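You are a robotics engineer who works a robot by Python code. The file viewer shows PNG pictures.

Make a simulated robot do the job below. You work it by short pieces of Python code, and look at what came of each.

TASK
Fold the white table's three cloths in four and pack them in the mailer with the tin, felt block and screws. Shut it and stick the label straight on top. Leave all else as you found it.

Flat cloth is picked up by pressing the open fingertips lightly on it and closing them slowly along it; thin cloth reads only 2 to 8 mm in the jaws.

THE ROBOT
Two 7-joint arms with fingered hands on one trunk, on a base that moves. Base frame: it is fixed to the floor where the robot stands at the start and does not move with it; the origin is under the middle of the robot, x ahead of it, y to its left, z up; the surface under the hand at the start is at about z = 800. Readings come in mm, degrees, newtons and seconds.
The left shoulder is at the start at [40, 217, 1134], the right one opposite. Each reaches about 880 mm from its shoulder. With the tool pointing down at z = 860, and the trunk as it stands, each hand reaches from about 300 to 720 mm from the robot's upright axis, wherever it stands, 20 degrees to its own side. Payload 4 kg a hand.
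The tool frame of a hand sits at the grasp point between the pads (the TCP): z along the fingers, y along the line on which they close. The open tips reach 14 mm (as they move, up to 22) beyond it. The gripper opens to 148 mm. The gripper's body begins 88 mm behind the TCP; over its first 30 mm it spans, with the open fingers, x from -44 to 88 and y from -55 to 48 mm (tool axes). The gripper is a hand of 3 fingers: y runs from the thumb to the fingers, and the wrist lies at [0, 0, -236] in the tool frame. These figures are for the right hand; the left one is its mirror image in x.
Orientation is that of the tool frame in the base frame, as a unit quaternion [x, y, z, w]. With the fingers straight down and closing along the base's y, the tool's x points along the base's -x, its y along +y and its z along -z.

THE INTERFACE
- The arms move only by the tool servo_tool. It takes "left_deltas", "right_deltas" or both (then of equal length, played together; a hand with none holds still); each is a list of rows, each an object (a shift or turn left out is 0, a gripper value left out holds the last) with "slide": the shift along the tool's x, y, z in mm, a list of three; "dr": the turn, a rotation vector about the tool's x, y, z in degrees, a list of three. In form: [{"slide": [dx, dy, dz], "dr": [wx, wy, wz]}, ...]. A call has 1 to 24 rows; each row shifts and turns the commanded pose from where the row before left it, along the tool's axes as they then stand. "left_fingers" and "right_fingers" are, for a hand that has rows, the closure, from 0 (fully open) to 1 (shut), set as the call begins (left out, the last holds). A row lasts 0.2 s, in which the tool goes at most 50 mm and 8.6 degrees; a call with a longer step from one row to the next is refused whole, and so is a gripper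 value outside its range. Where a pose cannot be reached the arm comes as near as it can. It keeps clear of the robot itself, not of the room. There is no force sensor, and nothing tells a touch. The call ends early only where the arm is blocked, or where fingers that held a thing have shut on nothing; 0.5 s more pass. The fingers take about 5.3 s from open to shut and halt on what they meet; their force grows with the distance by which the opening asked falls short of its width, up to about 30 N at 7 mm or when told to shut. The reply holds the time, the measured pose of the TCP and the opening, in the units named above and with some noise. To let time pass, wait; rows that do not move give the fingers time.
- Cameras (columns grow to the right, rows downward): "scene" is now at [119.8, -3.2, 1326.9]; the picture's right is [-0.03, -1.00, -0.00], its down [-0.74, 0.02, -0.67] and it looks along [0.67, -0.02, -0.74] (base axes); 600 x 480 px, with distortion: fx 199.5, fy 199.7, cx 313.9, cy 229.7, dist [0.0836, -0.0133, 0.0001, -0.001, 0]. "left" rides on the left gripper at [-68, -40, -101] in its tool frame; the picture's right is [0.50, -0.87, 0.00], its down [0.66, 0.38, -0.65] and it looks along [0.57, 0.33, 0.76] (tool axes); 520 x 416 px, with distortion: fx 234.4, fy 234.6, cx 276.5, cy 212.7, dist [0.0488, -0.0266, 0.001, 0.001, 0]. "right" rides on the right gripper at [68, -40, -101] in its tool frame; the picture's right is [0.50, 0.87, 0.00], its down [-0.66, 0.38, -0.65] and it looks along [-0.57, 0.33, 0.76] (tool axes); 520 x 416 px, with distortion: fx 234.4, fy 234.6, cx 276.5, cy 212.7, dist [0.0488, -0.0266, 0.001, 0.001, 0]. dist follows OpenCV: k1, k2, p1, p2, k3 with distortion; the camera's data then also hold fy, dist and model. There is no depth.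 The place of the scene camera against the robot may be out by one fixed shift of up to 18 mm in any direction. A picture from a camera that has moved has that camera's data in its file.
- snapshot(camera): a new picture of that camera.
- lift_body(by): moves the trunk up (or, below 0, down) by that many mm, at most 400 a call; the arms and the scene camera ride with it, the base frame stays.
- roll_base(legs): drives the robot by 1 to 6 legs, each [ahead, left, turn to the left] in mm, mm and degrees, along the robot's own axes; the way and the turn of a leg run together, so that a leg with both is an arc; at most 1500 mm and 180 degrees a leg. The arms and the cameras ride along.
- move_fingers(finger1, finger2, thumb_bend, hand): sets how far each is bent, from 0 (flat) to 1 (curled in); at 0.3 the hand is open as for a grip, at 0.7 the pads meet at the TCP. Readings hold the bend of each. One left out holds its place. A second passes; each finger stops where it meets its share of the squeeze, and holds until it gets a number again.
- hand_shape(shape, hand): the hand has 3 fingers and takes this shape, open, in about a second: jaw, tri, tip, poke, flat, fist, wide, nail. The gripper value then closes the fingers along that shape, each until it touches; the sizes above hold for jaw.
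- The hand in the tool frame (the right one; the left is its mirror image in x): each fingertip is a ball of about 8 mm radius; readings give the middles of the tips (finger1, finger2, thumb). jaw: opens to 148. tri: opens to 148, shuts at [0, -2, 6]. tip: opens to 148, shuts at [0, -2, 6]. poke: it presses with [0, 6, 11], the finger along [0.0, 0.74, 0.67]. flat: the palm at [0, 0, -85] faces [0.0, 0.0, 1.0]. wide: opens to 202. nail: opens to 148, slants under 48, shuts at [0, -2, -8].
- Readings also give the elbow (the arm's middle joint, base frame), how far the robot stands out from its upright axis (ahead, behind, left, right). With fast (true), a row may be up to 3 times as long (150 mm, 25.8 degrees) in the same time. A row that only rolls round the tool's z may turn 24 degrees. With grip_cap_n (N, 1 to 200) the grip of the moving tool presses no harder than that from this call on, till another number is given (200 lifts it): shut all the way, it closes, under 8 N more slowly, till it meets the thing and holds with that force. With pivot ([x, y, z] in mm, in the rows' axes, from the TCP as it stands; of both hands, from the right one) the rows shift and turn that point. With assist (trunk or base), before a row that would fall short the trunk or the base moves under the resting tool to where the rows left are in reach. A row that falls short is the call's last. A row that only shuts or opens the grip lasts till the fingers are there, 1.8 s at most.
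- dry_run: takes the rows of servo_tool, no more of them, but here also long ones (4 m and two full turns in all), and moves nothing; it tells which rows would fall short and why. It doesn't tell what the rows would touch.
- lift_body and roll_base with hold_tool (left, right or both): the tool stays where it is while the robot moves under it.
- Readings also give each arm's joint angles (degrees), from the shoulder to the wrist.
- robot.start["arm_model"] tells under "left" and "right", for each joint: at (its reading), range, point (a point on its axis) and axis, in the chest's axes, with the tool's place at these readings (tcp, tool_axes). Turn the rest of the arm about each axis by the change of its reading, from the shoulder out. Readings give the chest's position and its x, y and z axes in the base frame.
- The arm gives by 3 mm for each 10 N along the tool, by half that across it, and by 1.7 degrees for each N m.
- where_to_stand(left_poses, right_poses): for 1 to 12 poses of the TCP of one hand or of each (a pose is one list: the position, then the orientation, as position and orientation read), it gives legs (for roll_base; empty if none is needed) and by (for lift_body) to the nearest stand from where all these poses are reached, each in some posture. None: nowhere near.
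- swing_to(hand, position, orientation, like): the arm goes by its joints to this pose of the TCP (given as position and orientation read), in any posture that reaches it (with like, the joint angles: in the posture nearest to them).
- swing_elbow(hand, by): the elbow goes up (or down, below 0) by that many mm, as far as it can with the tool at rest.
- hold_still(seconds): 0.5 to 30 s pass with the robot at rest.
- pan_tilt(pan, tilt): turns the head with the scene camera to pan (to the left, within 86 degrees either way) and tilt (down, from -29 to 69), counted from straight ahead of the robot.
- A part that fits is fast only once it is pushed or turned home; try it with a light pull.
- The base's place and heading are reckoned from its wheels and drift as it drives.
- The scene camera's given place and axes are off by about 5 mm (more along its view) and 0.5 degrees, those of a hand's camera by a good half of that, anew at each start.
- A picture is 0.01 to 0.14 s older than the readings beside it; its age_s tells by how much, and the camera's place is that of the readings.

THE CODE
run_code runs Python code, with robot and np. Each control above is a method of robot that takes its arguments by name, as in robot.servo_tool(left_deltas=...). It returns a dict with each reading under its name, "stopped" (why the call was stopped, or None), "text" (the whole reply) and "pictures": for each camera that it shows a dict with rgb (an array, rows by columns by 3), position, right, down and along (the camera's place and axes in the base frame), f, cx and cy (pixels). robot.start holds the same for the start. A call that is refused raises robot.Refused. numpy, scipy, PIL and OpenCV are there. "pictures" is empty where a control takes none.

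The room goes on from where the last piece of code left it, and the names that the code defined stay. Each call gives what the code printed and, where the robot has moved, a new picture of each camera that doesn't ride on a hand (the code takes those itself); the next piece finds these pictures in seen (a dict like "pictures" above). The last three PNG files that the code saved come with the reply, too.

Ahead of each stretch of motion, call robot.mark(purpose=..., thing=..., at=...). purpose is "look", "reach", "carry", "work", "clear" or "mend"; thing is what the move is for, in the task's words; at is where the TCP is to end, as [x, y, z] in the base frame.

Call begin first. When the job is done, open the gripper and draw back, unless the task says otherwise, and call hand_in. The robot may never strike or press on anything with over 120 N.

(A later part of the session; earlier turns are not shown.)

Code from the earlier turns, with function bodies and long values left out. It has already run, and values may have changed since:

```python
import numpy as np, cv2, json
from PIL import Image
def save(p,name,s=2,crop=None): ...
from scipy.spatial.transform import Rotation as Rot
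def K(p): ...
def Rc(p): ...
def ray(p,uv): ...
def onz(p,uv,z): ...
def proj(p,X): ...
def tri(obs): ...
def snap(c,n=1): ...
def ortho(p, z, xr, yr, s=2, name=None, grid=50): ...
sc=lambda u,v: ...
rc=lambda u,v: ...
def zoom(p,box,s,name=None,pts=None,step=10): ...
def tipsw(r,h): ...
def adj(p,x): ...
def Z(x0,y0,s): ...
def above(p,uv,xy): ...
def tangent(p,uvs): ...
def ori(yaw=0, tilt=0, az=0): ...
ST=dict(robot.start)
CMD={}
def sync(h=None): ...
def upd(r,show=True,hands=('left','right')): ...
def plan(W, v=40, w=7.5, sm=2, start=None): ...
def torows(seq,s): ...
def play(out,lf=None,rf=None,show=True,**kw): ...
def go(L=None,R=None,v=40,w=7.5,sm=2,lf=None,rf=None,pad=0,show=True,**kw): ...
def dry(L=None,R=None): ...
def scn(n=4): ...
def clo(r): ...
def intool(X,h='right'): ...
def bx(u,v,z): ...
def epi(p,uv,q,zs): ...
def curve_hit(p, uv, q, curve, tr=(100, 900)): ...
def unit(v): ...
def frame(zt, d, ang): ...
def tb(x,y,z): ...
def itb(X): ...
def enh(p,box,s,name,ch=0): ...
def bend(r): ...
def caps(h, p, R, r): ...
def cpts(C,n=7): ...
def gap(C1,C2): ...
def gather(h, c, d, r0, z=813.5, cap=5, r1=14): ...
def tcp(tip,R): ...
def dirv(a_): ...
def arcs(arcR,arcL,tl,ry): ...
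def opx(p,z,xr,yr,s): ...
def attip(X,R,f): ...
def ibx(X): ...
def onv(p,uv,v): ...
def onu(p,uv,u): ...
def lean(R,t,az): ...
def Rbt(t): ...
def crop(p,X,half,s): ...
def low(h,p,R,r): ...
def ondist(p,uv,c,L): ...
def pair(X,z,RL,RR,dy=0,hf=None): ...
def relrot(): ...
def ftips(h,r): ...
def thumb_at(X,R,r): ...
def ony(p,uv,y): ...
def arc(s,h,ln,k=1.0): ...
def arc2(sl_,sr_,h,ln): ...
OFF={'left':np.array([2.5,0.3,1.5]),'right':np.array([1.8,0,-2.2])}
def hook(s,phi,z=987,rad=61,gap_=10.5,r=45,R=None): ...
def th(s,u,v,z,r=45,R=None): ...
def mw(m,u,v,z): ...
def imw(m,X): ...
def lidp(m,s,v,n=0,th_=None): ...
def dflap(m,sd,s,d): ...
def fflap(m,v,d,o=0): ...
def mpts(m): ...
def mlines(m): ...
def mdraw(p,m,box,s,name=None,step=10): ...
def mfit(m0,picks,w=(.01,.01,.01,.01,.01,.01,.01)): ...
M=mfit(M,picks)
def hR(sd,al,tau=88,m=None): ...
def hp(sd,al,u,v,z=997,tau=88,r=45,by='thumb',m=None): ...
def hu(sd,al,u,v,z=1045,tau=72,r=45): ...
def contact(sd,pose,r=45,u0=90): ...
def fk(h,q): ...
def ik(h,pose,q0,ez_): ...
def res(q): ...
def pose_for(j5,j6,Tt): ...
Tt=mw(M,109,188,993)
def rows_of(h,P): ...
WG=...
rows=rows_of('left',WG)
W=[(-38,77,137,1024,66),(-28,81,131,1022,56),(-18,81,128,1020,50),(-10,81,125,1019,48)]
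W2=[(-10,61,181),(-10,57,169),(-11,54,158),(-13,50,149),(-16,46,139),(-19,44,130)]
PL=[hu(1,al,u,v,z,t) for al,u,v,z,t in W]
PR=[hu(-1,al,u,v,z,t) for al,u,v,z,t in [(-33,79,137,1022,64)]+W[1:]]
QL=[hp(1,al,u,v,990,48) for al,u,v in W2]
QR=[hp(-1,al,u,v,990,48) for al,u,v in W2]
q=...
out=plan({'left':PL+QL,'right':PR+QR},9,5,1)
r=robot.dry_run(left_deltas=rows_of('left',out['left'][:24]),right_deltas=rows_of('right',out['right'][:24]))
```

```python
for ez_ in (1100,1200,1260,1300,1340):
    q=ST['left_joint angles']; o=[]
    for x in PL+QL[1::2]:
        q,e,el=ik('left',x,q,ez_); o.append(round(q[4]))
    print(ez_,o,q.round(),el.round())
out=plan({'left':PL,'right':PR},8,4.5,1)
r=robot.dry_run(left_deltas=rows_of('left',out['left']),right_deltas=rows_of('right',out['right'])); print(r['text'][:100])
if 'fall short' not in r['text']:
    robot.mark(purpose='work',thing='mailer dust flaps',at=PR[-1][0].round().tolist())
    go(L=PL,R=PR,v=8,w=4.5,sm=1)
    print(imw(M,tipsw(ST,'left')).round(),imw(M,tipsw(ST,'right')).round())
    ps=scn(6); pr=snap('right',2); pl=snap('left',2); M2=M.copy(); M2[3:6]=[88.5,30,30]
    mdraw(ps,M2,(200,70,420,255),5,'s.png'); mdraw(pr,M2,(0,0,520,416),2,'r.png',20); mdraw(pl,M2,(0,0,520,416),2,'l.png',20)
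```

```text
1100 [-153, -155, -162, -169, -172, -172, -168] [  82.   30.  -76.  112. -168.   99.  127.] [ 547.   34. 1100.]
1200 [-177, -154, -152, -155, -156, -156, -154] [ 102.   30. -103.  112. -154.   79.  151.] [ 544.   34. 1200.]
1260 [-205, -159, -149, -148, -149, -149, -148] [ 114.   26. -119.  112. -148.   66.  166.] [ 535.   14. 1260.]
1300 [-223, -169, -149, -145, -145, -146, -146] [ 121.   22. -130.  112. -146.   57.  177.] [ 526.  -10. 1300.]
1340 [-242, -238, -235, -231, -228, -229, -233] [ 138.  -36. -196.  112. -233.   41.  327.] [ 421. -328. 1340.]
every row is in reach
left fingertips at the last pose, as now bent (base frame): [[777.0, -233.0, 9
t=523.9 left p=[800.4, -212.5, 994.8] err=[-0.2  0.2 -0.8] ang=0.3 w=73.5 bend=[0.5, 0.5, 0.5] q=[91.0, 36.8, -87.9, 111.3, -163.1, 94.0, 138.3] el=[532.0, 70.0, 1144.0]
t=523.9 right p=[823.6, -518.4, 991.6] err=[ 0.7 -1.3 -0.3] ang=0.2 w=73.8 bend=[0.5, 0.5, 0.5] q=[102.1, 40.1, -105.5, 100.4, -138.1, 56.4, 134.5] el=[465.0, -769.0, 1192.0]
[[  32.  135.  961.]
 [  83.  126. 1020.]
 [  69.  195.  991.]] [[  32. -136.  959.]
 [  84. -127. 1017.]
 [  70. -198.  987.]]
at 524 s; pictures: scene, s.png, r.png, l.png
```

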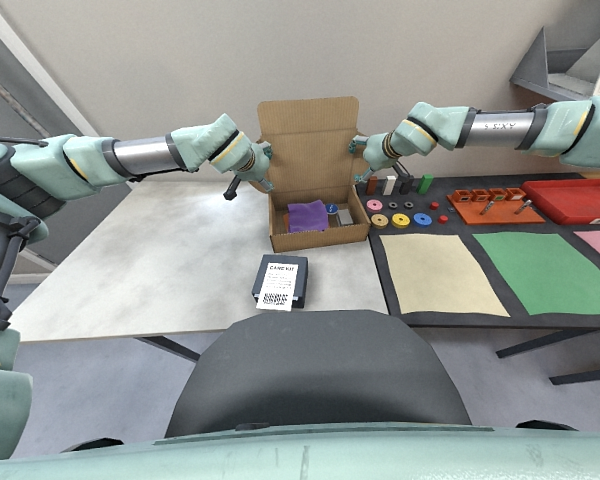

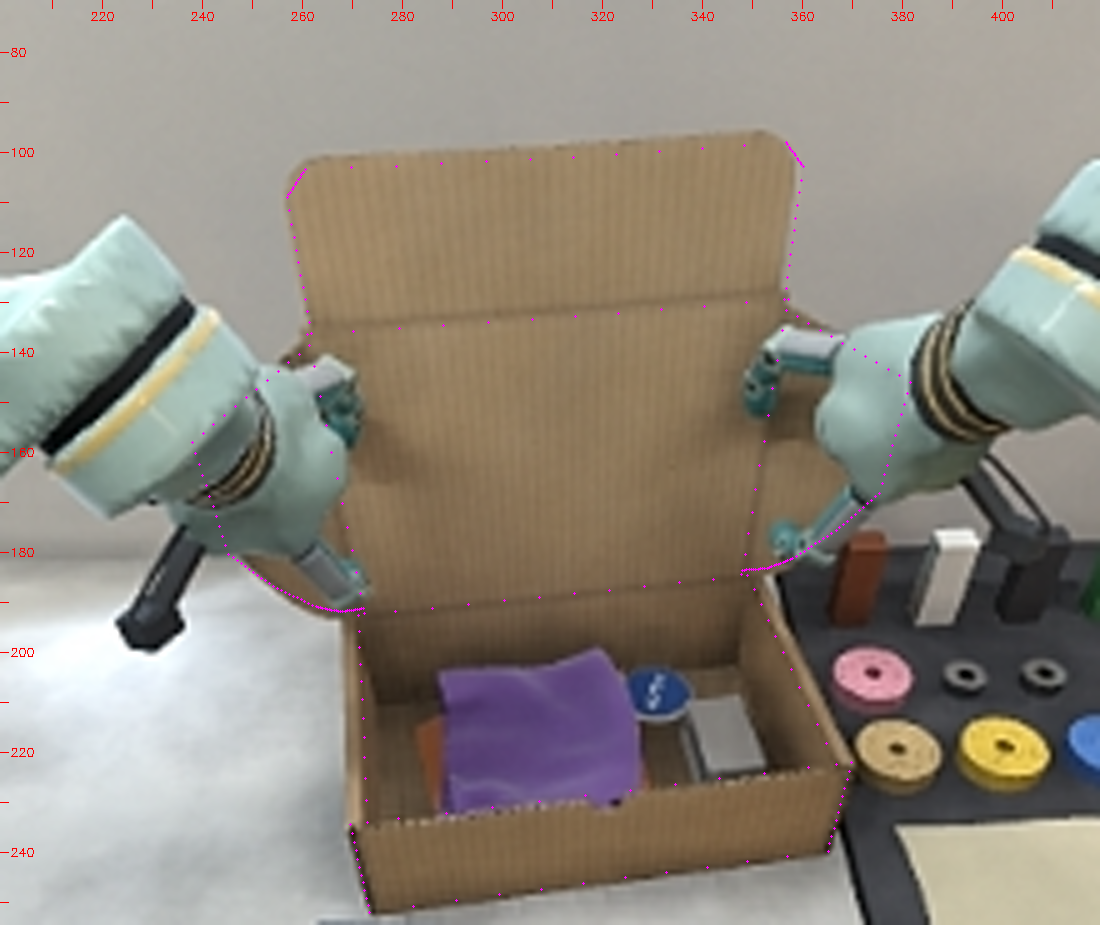

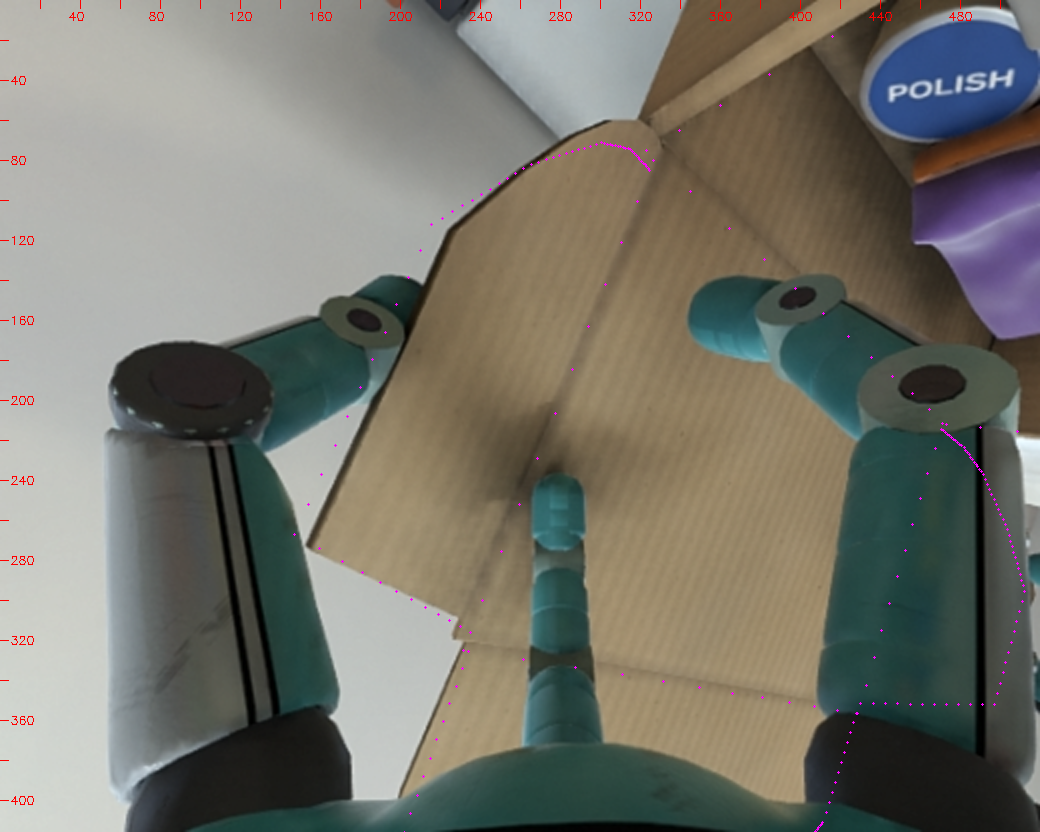

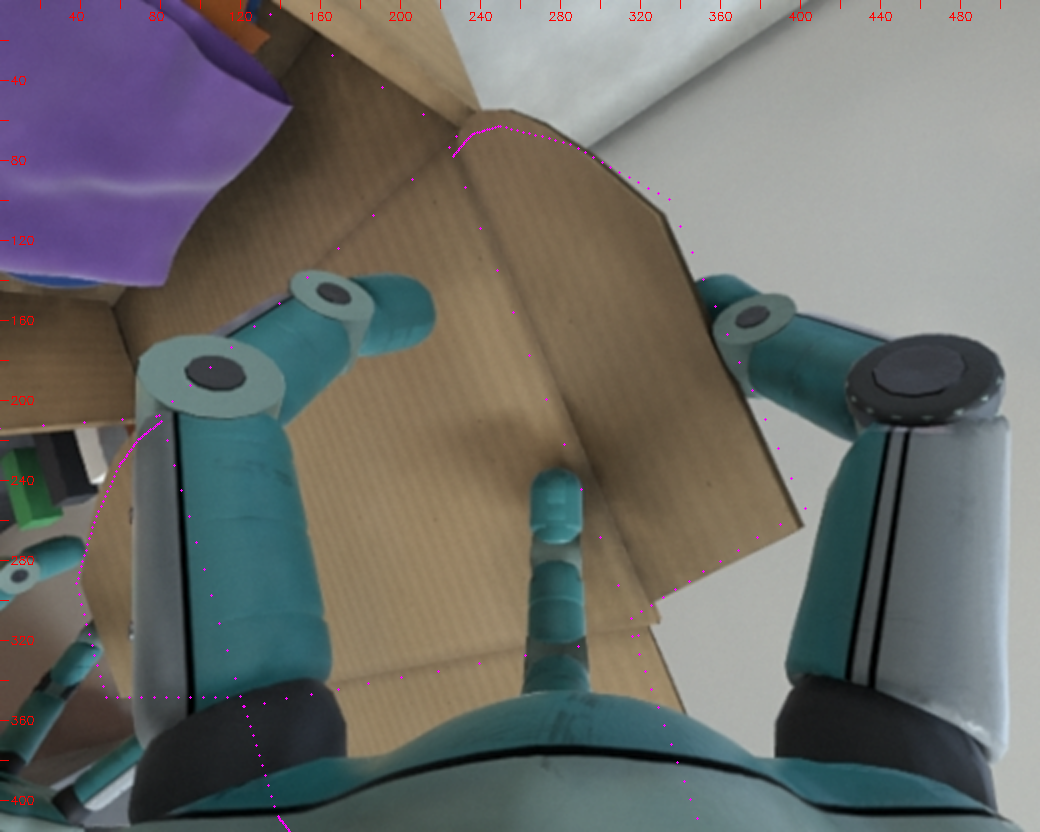

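```python
W2=[(-10,64,183),(-10,60,171),(-11,56,160),(-13,52,151)]
QL=[hp(1,al,u,v+1,990,48) for al,u,v in W2]; QR=[hp(-1,al,u,v-1,991,48) for al,u,v in W2]
r=dry(QL,QR); print(r['text'][:60])
go(L=QL,R=QR,v=5,w=3,sm=1)
print(imw(M,tipsw(ST,'left')).round(),imw(M,tipsw(ST,'right')).round())
ps=scn(6); pr=snap('right',2); pl=snap('left',2); M2=M.copy(); M2[3:6]=[89.5,83,83]
mdraw(ps,M2,(200,70,420,255),5,'s.png'); mdraw(pr,M2,(0,0,520,416),2,'r.png',20); mdraw(pl,M2,(0,0,520,416),2,'l.png',20)
```

```text
every row is in reach
left fingertips at the last pose, as now bent (base frame): [[762.0, -276.0, 963.0], [814.0, -284.0, 1021.0], [798.0, -214.0, 992.0]]
right fingertips at the last pose, as now bent (base frame): [[775.0, -457.0, 960.0], [825.0, -442.0, 1018.0], [820.0, -513.0, 989.0]]
every row is in reach
left fingertips at the last pose, as n
t=526.7 left p=[786.6, -256.9, 994.8] err=[-0.   0.3 -0.7] ang=0.6 w=74.9 bend=[0.5, 0.5, 0.49] q=[92.2, 31.7, -89.4, 111.7, -163.6, 95.8, 140.1] el=[547.0, 40.0, 1150.0]
t=526.7 right p=[802.6, -472.6, 993.0] err=[0.4 0.6 0.2] ang=0.3 w=73.1 bend=[0.5, 0.5, 0.5] q=[102.7, 37.0, -105.5, 105.0, -141.4, 59.5, 138.9] el=[476.0, -753.0, 1198.0]
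[[  14.   93.  961.]
 [  65.   81. 1020.]
 [  55.  153.  991.]] [[  14.  -90.  960.]
 [  65.  -78. 1018.]
 [  54. -150.  988.]]
at 527 s; pictures: scene, s.png, r.png, l.png
```

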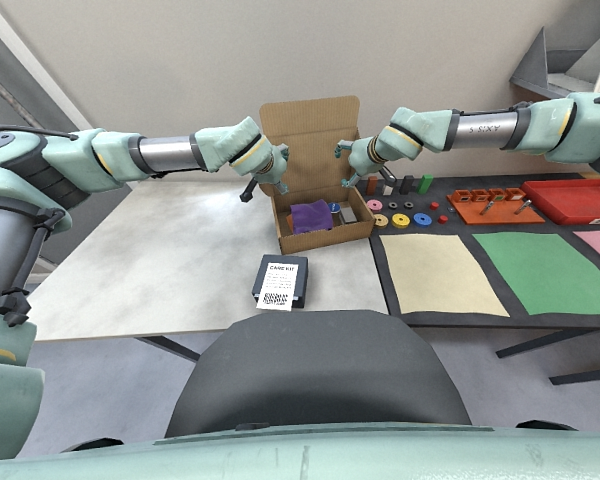

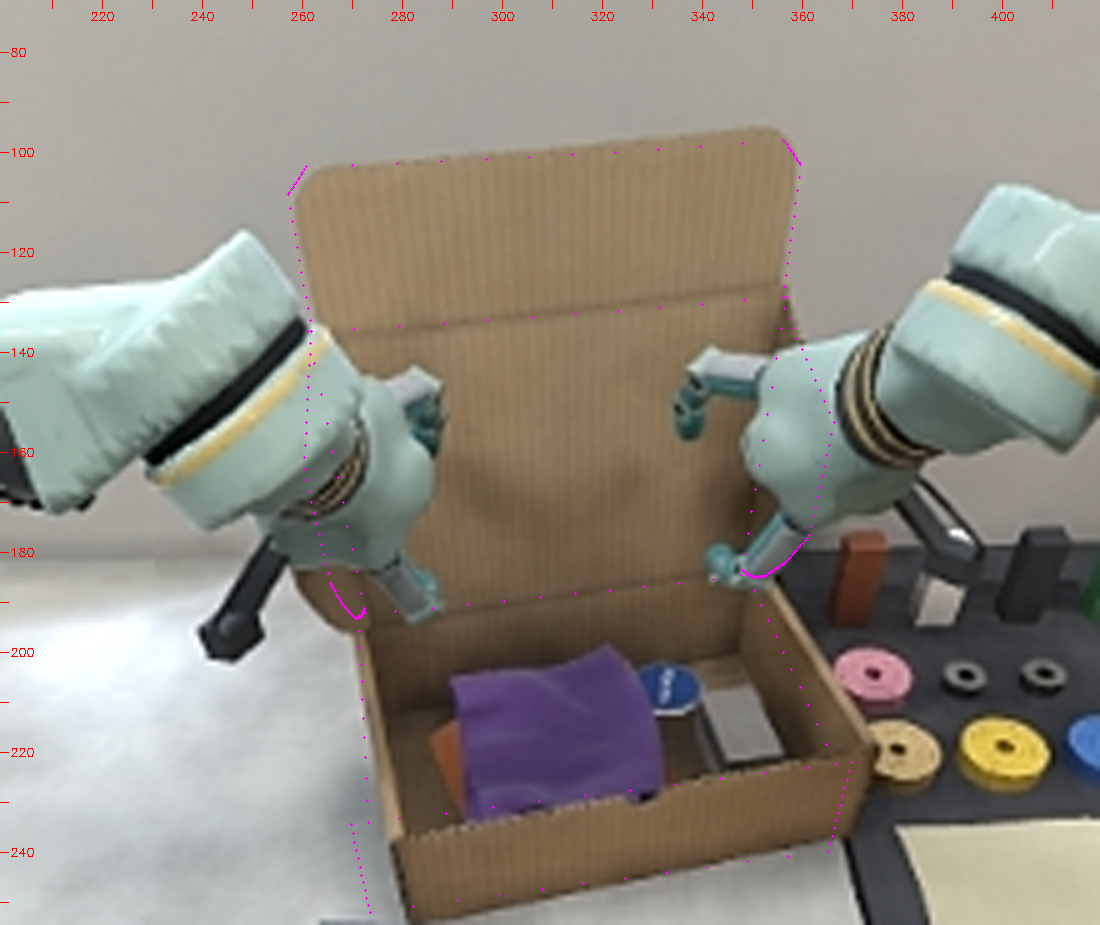

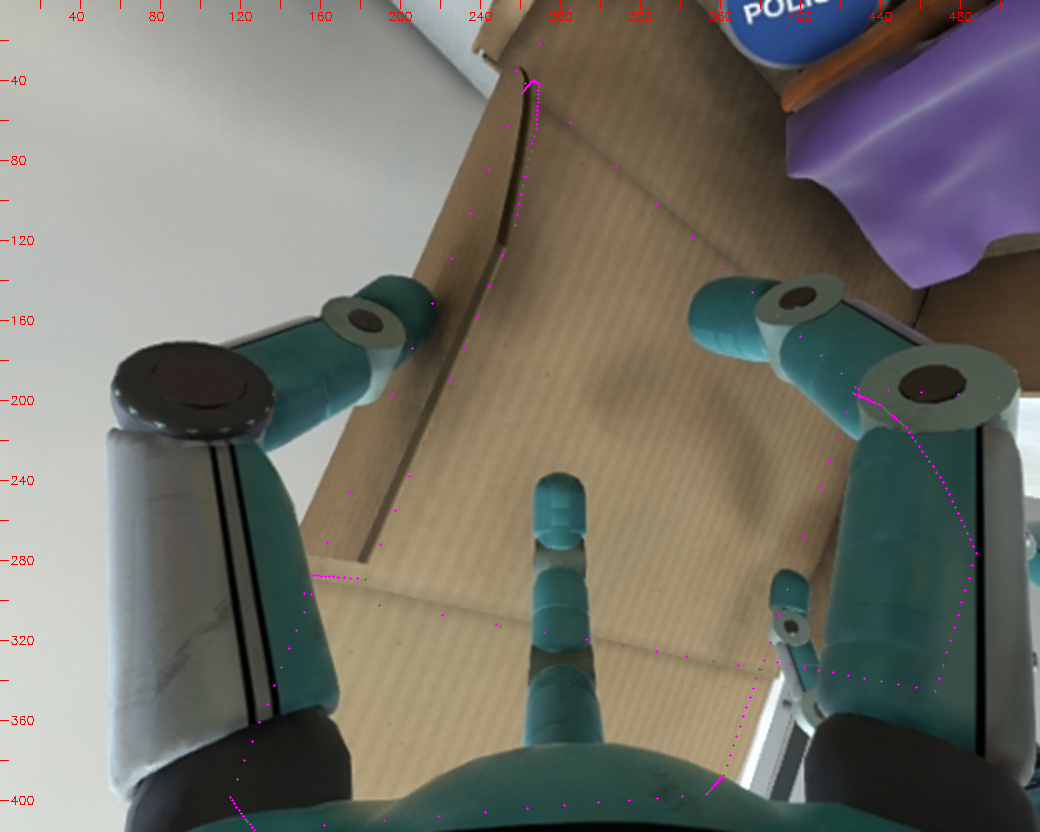

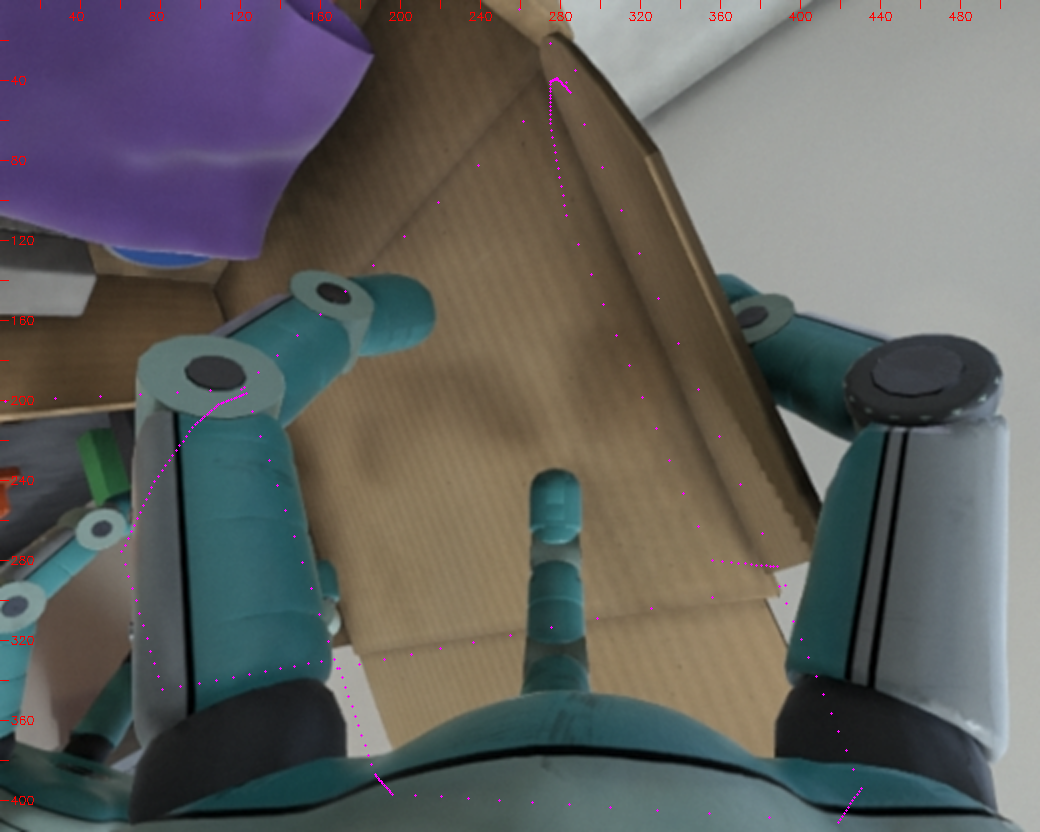

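```python
ps=scn(10); zoom(ps,(250,170,400,265),7,'s.png')
picks=[(ps,'fbL',(282,254.5)),(ps,'frL',(281,237)),(ps,'creaseR',(356.7,126.7)),(ps,'ffL',(260.5,106)),(ps,'ffR',(357,97)),(ps,'fbR',(369.5,236.5)),
(pr,'lowR',(250,122)),(pr,'topR',(181,281)),(pr,'creaseL',(387,338)),(pl,'lowL',(326,77)),(pl,'creaseL',(386,298)),(pl,'creaseR',(180,328))]
M3=mfit(M2,picks)
print(imw(M3,tipsw(ST,'left')).round(),imw(M3,tipsw(ST,'right')).round())
mdraw(pr,M3,(0,0,520,416),2,'r.png',20); mdraw(pl,M3,(0,0,520,416),2,'l.png',20); mdraw(ps,M3,(240,85,400,265),6,'s.png')
print(mpts(M3)['fbR'],onz(ps,[(369.5,240),(373,255),(376,268)],800))
```

```text
fit [ 755.4 -378.9    8.8   90.7   61.3   90.8   -1. ] rms 1.48
[[  22.  101.  961.]
 [  72.   85. 1020.]
 [  68.  158.  991.]] [[   8.  -81.  960.]
 [  60.  -73. 1018.]
 [  43. -144.  988.]]
[ 682.5 -542.   800. ] [[ 667.1 -540.   800. ]
 [ 608.  -534.3  800. ]
 [ 562.5 -529.7  800. ]]
at 527 s; pictures: r.png, l.png, s.png
```

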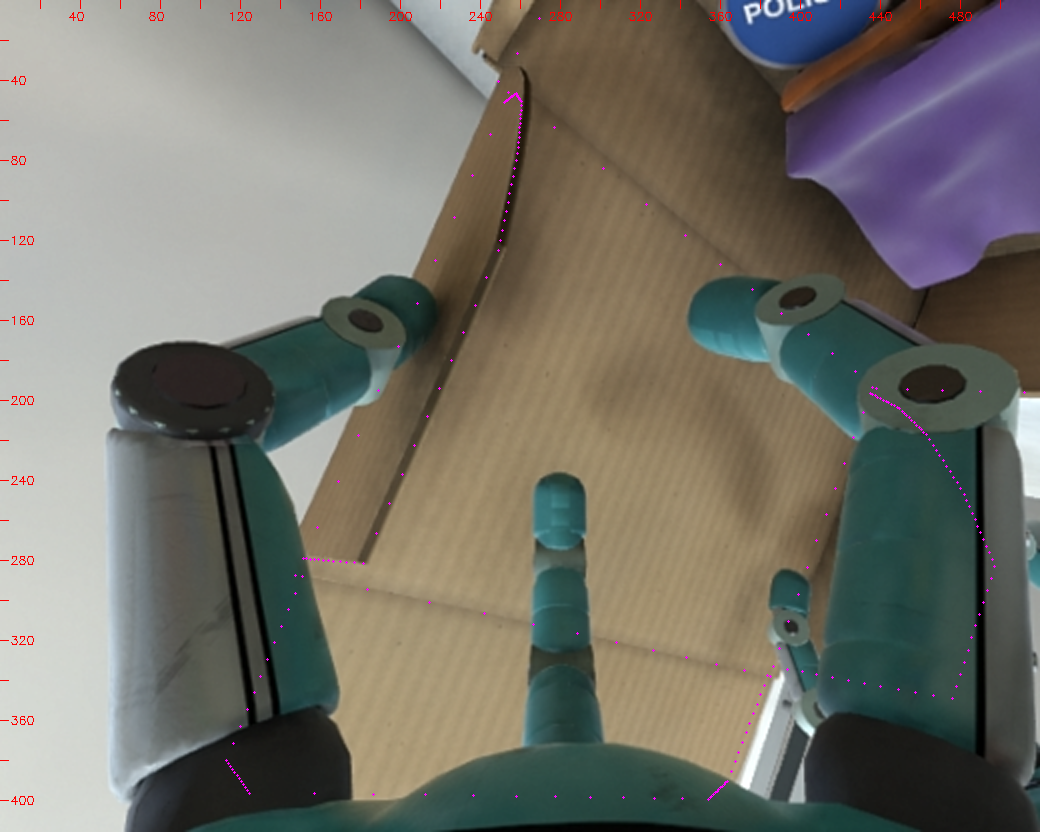

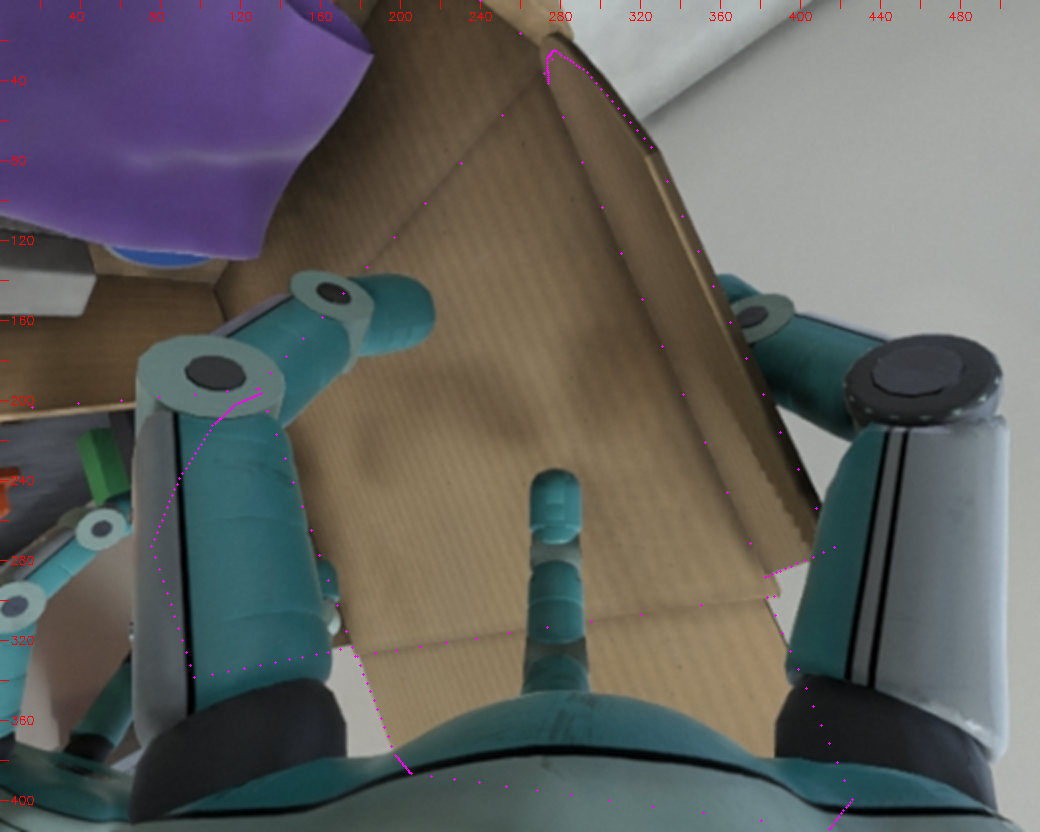

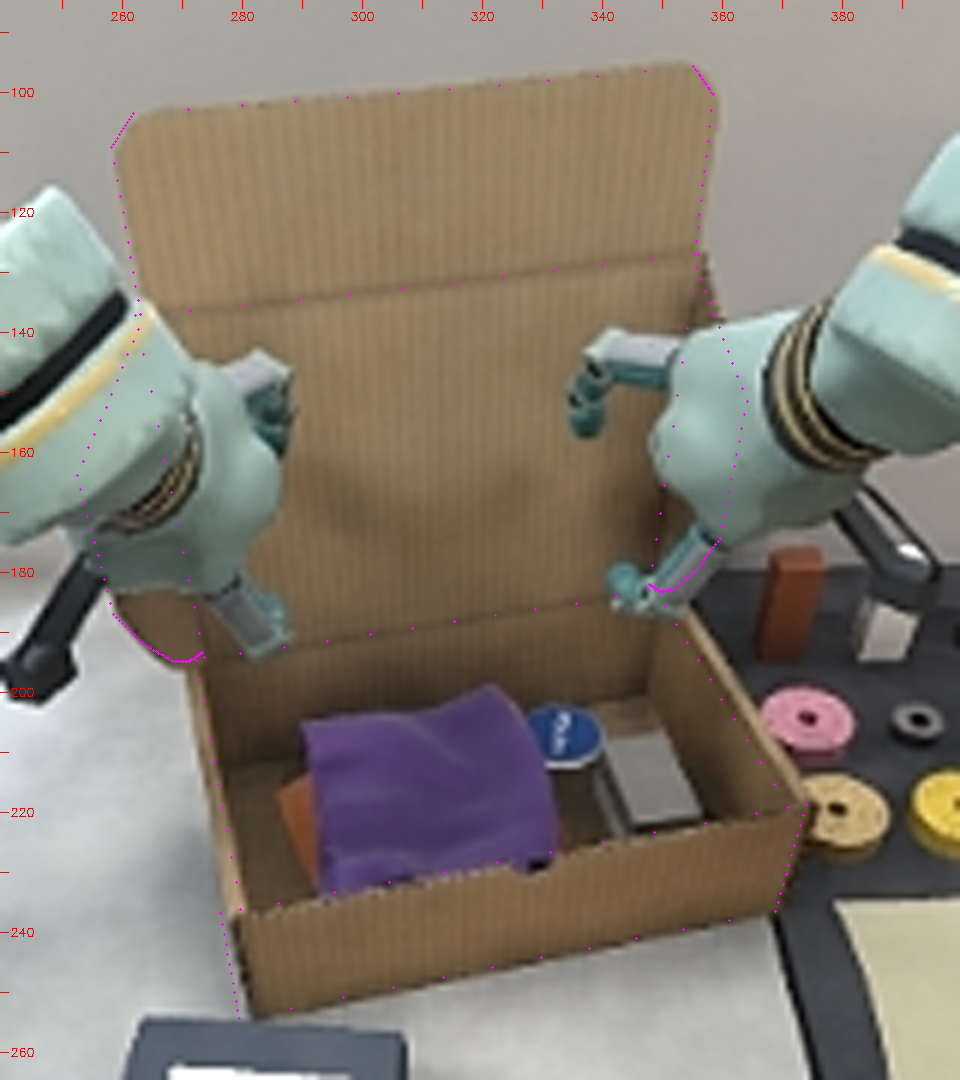

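```python
M=M3.copy()
def gaps(m,sd,pose=None,r=45):
    h='left' if sd>0 else 'right'
    p,R=(np.array(ST[h+'_position']),Rot.from_quat(ST[h+'_orientation'])) if pose is None else (pose[0]-OFF[h],pose[1])
    S=[(s,d) for s in np.arange(10,182,3.) for d in np.arange(0,78,2.5) if d<=min(77.5,np.interp(s,[4,10,22,50,82.5,153.5,182],[0,20,37,60,77.5,77.5,0]))]
    Q=np.array([dflap(m,sd,s,d) for s,d in S]); o=[]
    for a,b,rad in caps(h,p,R,r)[6:9]:
        t=np.clip((Q-a)@(b-a)/np.sum((b-a)**2),0,1); d=np.linalg.norm(Q-a-t[:,None]*(b-a),axis=1); j=d.argmin(); o.append((round(d[j]-rad-1,1),round(t[j],2),S[j]))
    return [(float(a),float(b),tuple(map(float,c))) for a,b,c in o]
print(gaps(M,1)); print(gaps(M,-1))
print(ST['left_fingertips'],ST['right_fingertips'])
```

```text
[(-0.7, 0.62, (148.0, 77.5)), (8.2, 1.0, (115.0, 50.0)), (-1.8, 1.0, (106.0, 35.0))]
[(22.8, 0.76, (142.0, 77.5)), (15.2, 1.0, (112.0, 60.0)), (1.0, 1.0, (103.0, 50.0))]
[[-39.3, 22.0, 6.4], [39.0, 22.2, 5.7], [0.4, -45.7, 6.0]] [[39.0, 22.1, 6.0], [-39.4, 22.3, 6.4], [0.2, -45.1, 6.6]]
at 527 s; pictures: none, as the robot has not moved
```

```python
RL=CMD['left'][1]; pL=np.array(ST['left_position']); RLm=Rot.from_quat(ST['left_orientation'])
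def prox(p,R,r,t=0.62):
    a,b,rad=caps('left',p,R,r)[6]; return a+(b-a)*t
c0=prox(pL,RLm,45); e0=dflap(M,1,148,77.5); rel=c0-e0
QL=[];QR=[]
for k,(ph,r_) in enumerate([(66,56),(73,66),(81,72),(88,72)]):
    m=M.copy(); m[4]=ph; e=dflap(m,1,148,77.5); bias=(k+1)*1.8*dirv(M[2])
    p=pL+(e+rel-prox(pL,RLm,r_))+bias; QL.append((p+(CMD['left'][0]-pL),RL)); QR.append((CMD['right'][0]-(k+1)*1.8*dirv(M[2])+(k+1)*0.6*dirv(M[2]+90),CMD['right'][1]))
    print(ph,gaps(m,1,(p-bias+OFF['left'],RLm),r_),imw(M,p+RLm.apply(ftips('left',r_))).round().tolist())
r=dry(QL,QR); print(r['text'][:60])
```

```text
66 [(-0.7, 0.61, (148.0, 77.5)), (10.5, 0.0, (136.0, 72.5)), (3.5, 1.0, (103.0, 35.0))] [[14.0, 90.0, 954.0], [76.0, 70.0, 1026.0], [69.0, 160.0, 991.0]]
73 [(-0.7, 0.61, (148.0, 77.5)), (9.9, 0.0, (136.0, 70.0)), (7.8, 1.0, (103.0, 32.5))] [[5.0, 77.0, 948.0], [78.0, 54.0, 1032.0], [71.0, 160.0, 991.0]]
81 [(-0.7, 0.61, (148.0, 77.5)), (8.6, 0.0, (136.0, 67.5)), (7.4, 1.0, (103.0, 30.0))] [[0.0, 65.0, 944.0], [80.0, 40.0, 1036.0], [72.0, 155.0, 991.0]]
88 [(-0.7, 0.61, (148.0, 77.5)), (6.6, 0.97, (115.0, 40.0)), (1.7, 1.0, (103.0, 30.0))] [[1.0, 55.0, 944.0], [81.0, 30.0, 1036.0], [73.0, 146.0, 991.0]]
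every row is in reach
left fingertips at the last pose, as now bent (base frame): [[766.0, -313.0, 962.0], [817.0, -321.0, 1020.0], [801.0, -251.0, 991.0]]
right fingertips at the last pose, as now bent (base frame): [[768.0, -456.0, 960.0], [817.0, -440.0, 1018.0], [812.0, -512.0, 989.0]]
every row is in reach
left fingertips at the last pose, as n
at 527 s; pictures: scene
```

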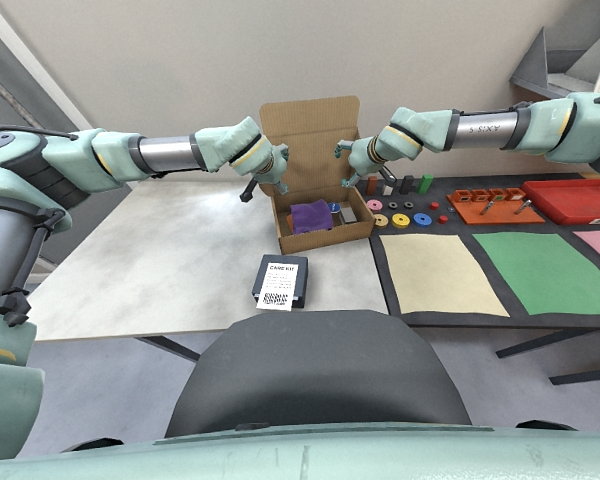

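```python
go(L=QL,R=QR,v=3.2,sm=1,lf=clo(72),grip_cap_n=30)
ps=scn(8); pr=snap('right',2); pl=snap('left',2); M2=M.copy(); M2[4]=88
mdraw(ps,M2,(240,85,400,265),6,'s.png'); mdraw(pr,M2,(0,0,520,416),2,'r.png',20); mdraw(pl,M2,(0,0,520,416),2,'l.png',20)
```

```text
t=530.0 left p=[790.3, -295.0, 994.6] err=[ 0.2 -0.6 -0.2] ang=0.4 w=127.0 bend=[0.36, 0.36, 0.36] q=[92.1, 25.9, -89.4, 107.9, -164.8, 97.3, 140.9] el=[560.0, 5.0, 1150.0]
t=530.0 right p=[794.4, -470.9, 993.2] err=[-0.3  1.   0.4] ang=0.1 w=73.1 bend=[0.5, 0.5, 0.5] q=[102.8, 37.4, -105.3, 106.9, -142.4, 60.6, 139.6] el=[474.0, -755.0, 1198.0]
at 530 s; pictures: scene, s.png, r.png, l.png
```

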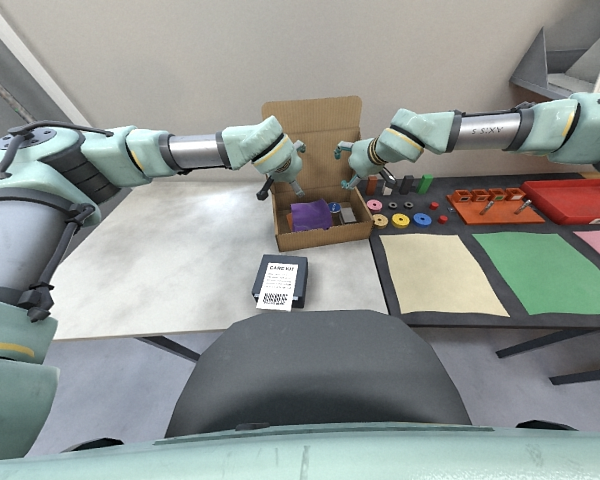

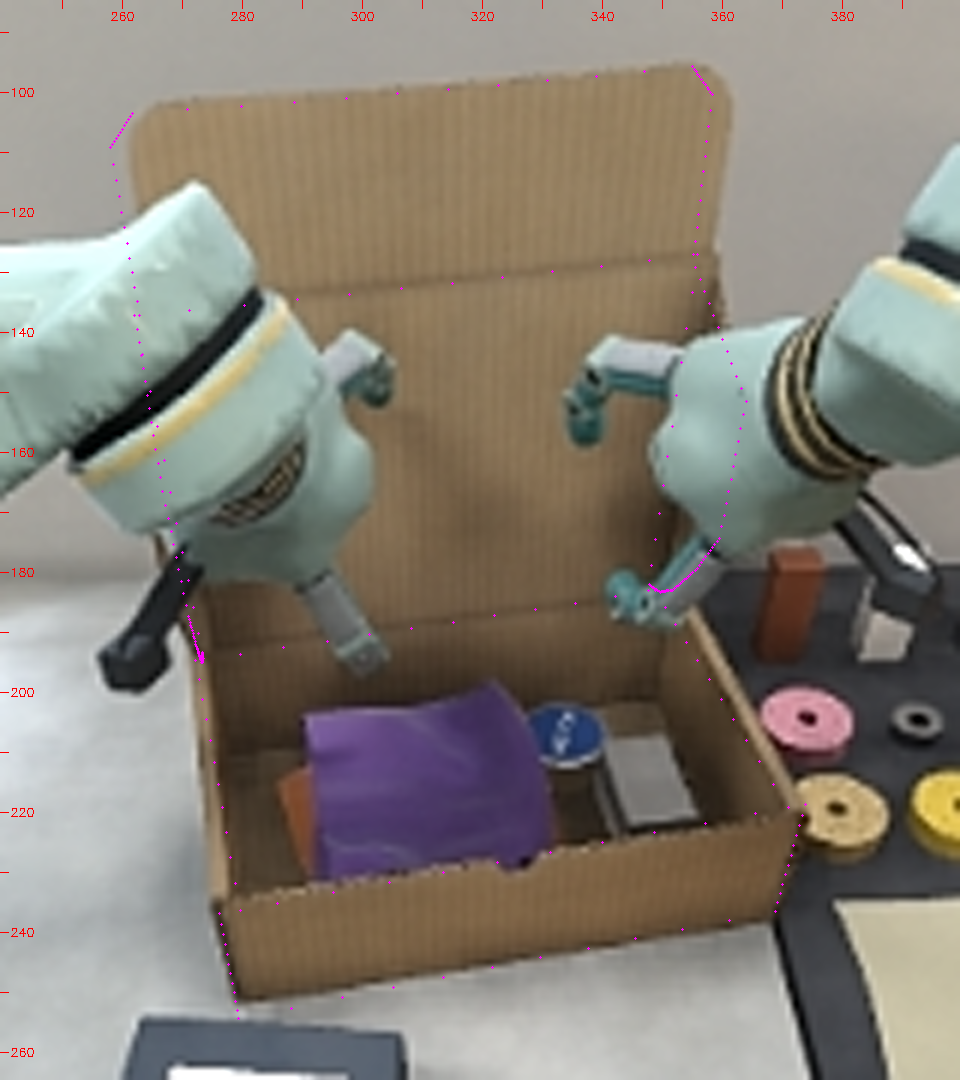

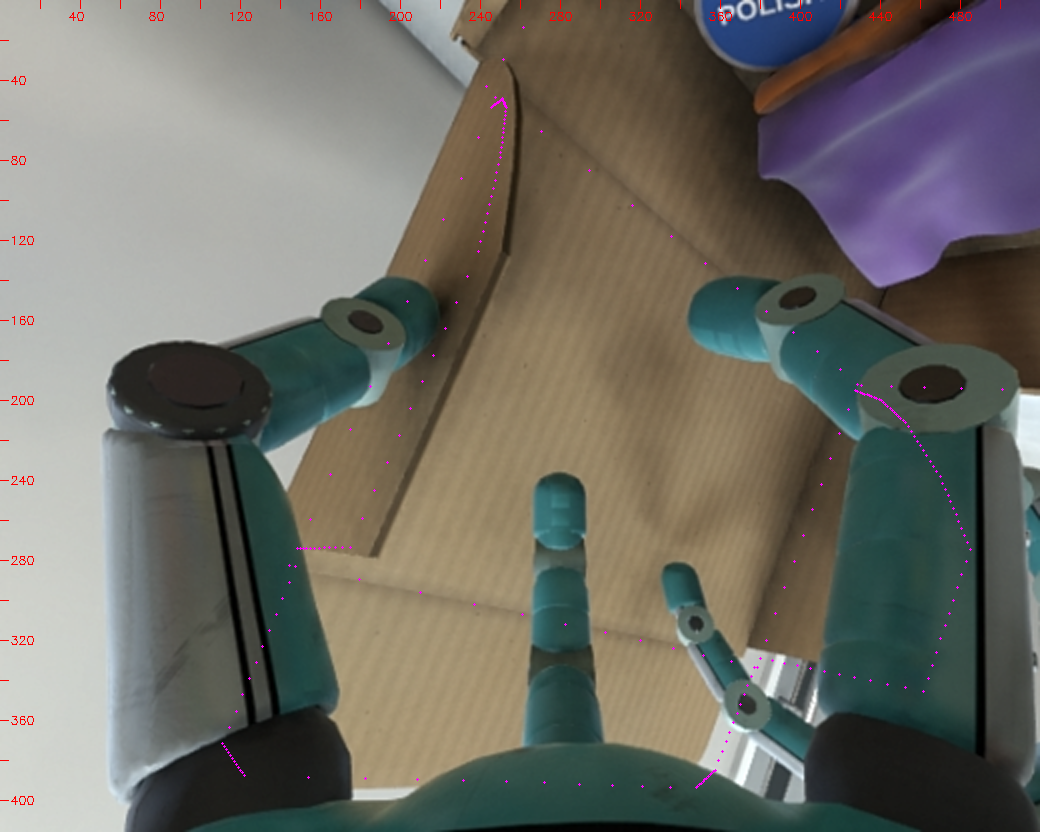

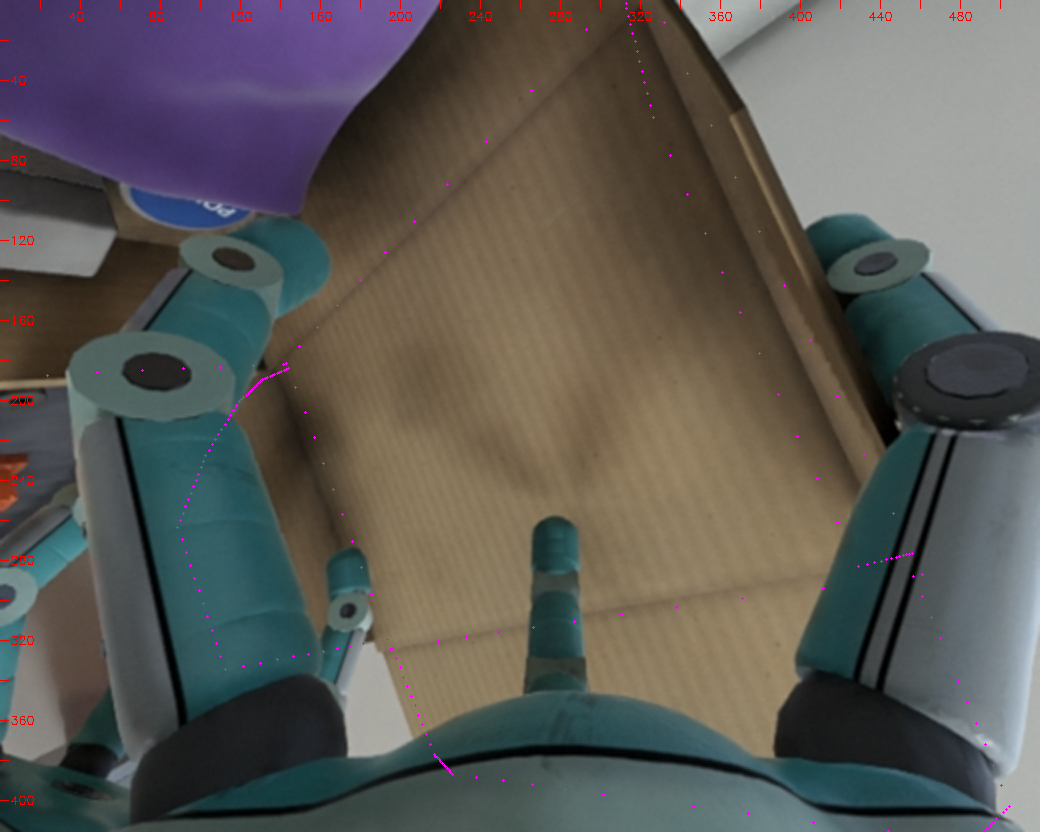

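```python
picks=[(ps,'fbL',(279.3,251.3)),(ps,'frL',(278.5,234.3)),(ps,'creaseR',(359,126.5)),(ps,'ffL',(263.5,104.5)),(ps,'ffR',(360,97)),(ps,'fbR',(369,238)),
(pr,'lowR',(253,126)),(pr,'topR',(187,278)),(pl,'lowL',(368,55)),(pl,'creaseR',(192,326)),(pl,'hingeR',(135,181))]
M=mfit(M2,picks)
print(imw(M,tipsw(ST,'left')).round(),imw(M,tipsw(ST,'right')).round()); print(gaps(M,1,r=72)); print(gaps(M,-1)); print(ST['left_fingertips'])
pts=[]
for a,b,rad in caps('left',np.array(ST['left_position']),Rot.from_quat(ST['left_orientation']),72)[6:9]: pts+= [a,b]
im=mdraw(pl,M,(0,0,520,416),2,None,20)
for u,v in proj(pl,np.array(pts[1:])): cv2.drawMarker(im,(int(u*2),int(v*2)),(255,255,0),0,14,2)
Image.fromarray(im).save('l.png'); mdraw(pr,M,(0,0,520,416),2,'r.png',20)
```

```text
fit [ 759.5 -381.3    5.4   90.8   78.2   97.5   -1.5] rms 1.58
[[  -5.   56.  944.]
 [  75.   37. 1037.]
 [  60.  152.  991.]] [[   0.  -75.  960.]
 [  52.  -64. 1018.]
 [  40. -136.  989.]]
[(-6.9, 0.81, (142.0, 77.5)), (-1.4, 0.0, (136.0, 72.5)), (1.1, 1.0, (103.0, 37.5))]
[(27.1, 0.83, (139.0, 77.5)), (14.8, 1.0, (112.0, 60.0)), (-0.7, 1.0, (103.0, 55.0))]
[[-61.2, 36.3, 6.9], [62.1, 35.9, 5.8], [0.0, -72.4, 5.7]]
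at 530 s; pictures: l.png, r.png
```

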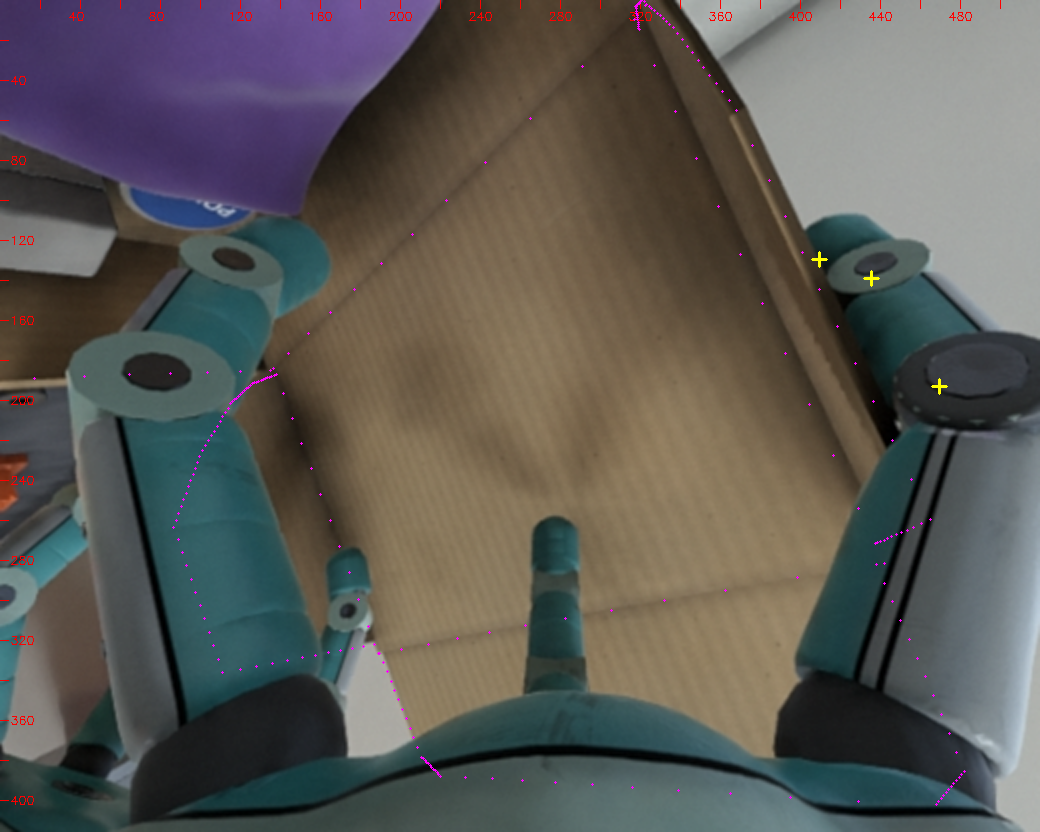

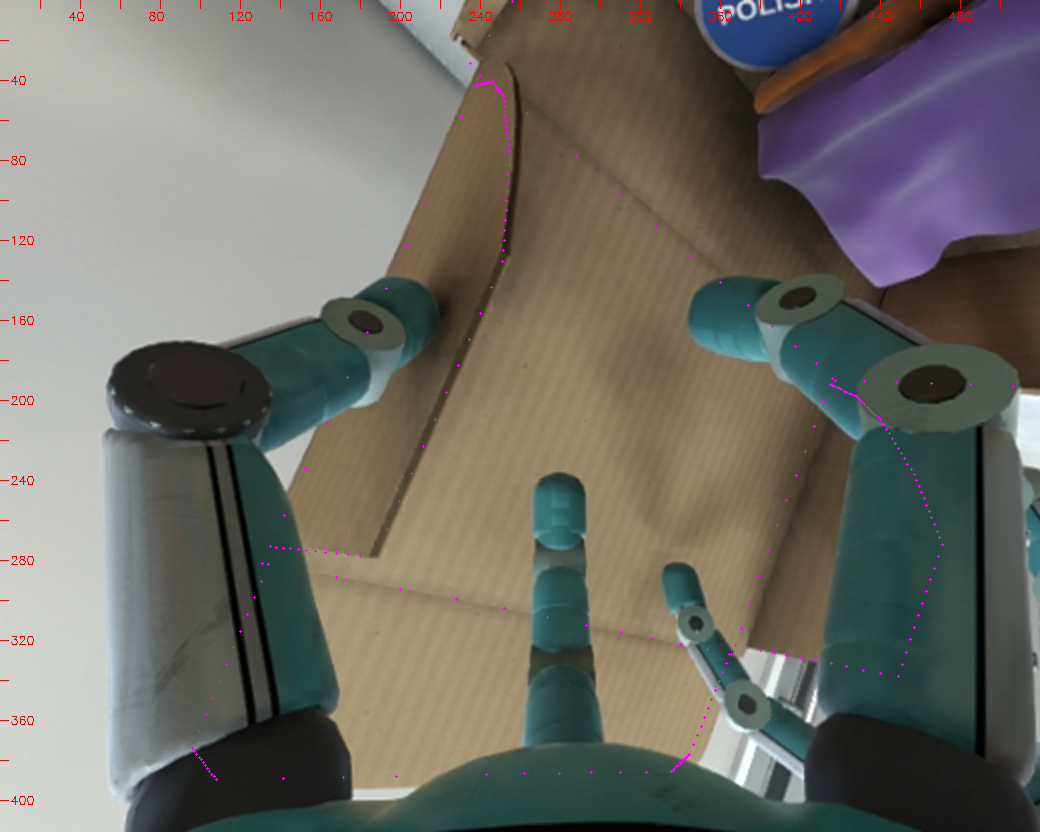

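```python
du=dirv(M[2]); dv=dirv(M[2]+90)
go(L=[(CMD['left'][0]+12*dv+3*du,None),(CMD['left'][0]+24*dv+5*du,None)],R=[(CMD['right'][0]-14*dv+1*du,None),(CMD['right'][0]-30*dv+4*du,None)],v=5,sm=1)
ps=scn(8); pr=snap('right',2); pl=snap('left',2); M2=M.copy(); M2[4]=55; M2[5]=72
mdraw(ps,M2,(240,85,400,265),6,'s.png'); mdraw(pr,M2,(0,0,520,416),2,'r.png',20); mdraw(pl,M2,(0,0,520,416),2,'l.png',20)
```

```text
t=532.8 left p=[793.3, -270.4, 994.3] err=[ 0.5 -0.4 -0.5] ang=0.4 w=127.4 bend=[0.36, 0.36, 0.36] q=[92.4, 29.6, -89.7, 109.3, -163.2, 94.8, 140.4] el=[552.0, 28.0, 1151.0]
t=532.8 right p=[801.9, -500.0, 993.0] err=[0.4 1.4 0.2] ang=0.2 w=73.5 bend=[0.5, 0.5, 0.5] q=[103.2, 40.5, -106.1, 105.1, -138.9, 56.8, 135.9] el=[462.0, -771.0, 1197.0]
at 533 s; pictures: scene, s.png, r.png, l.png
```

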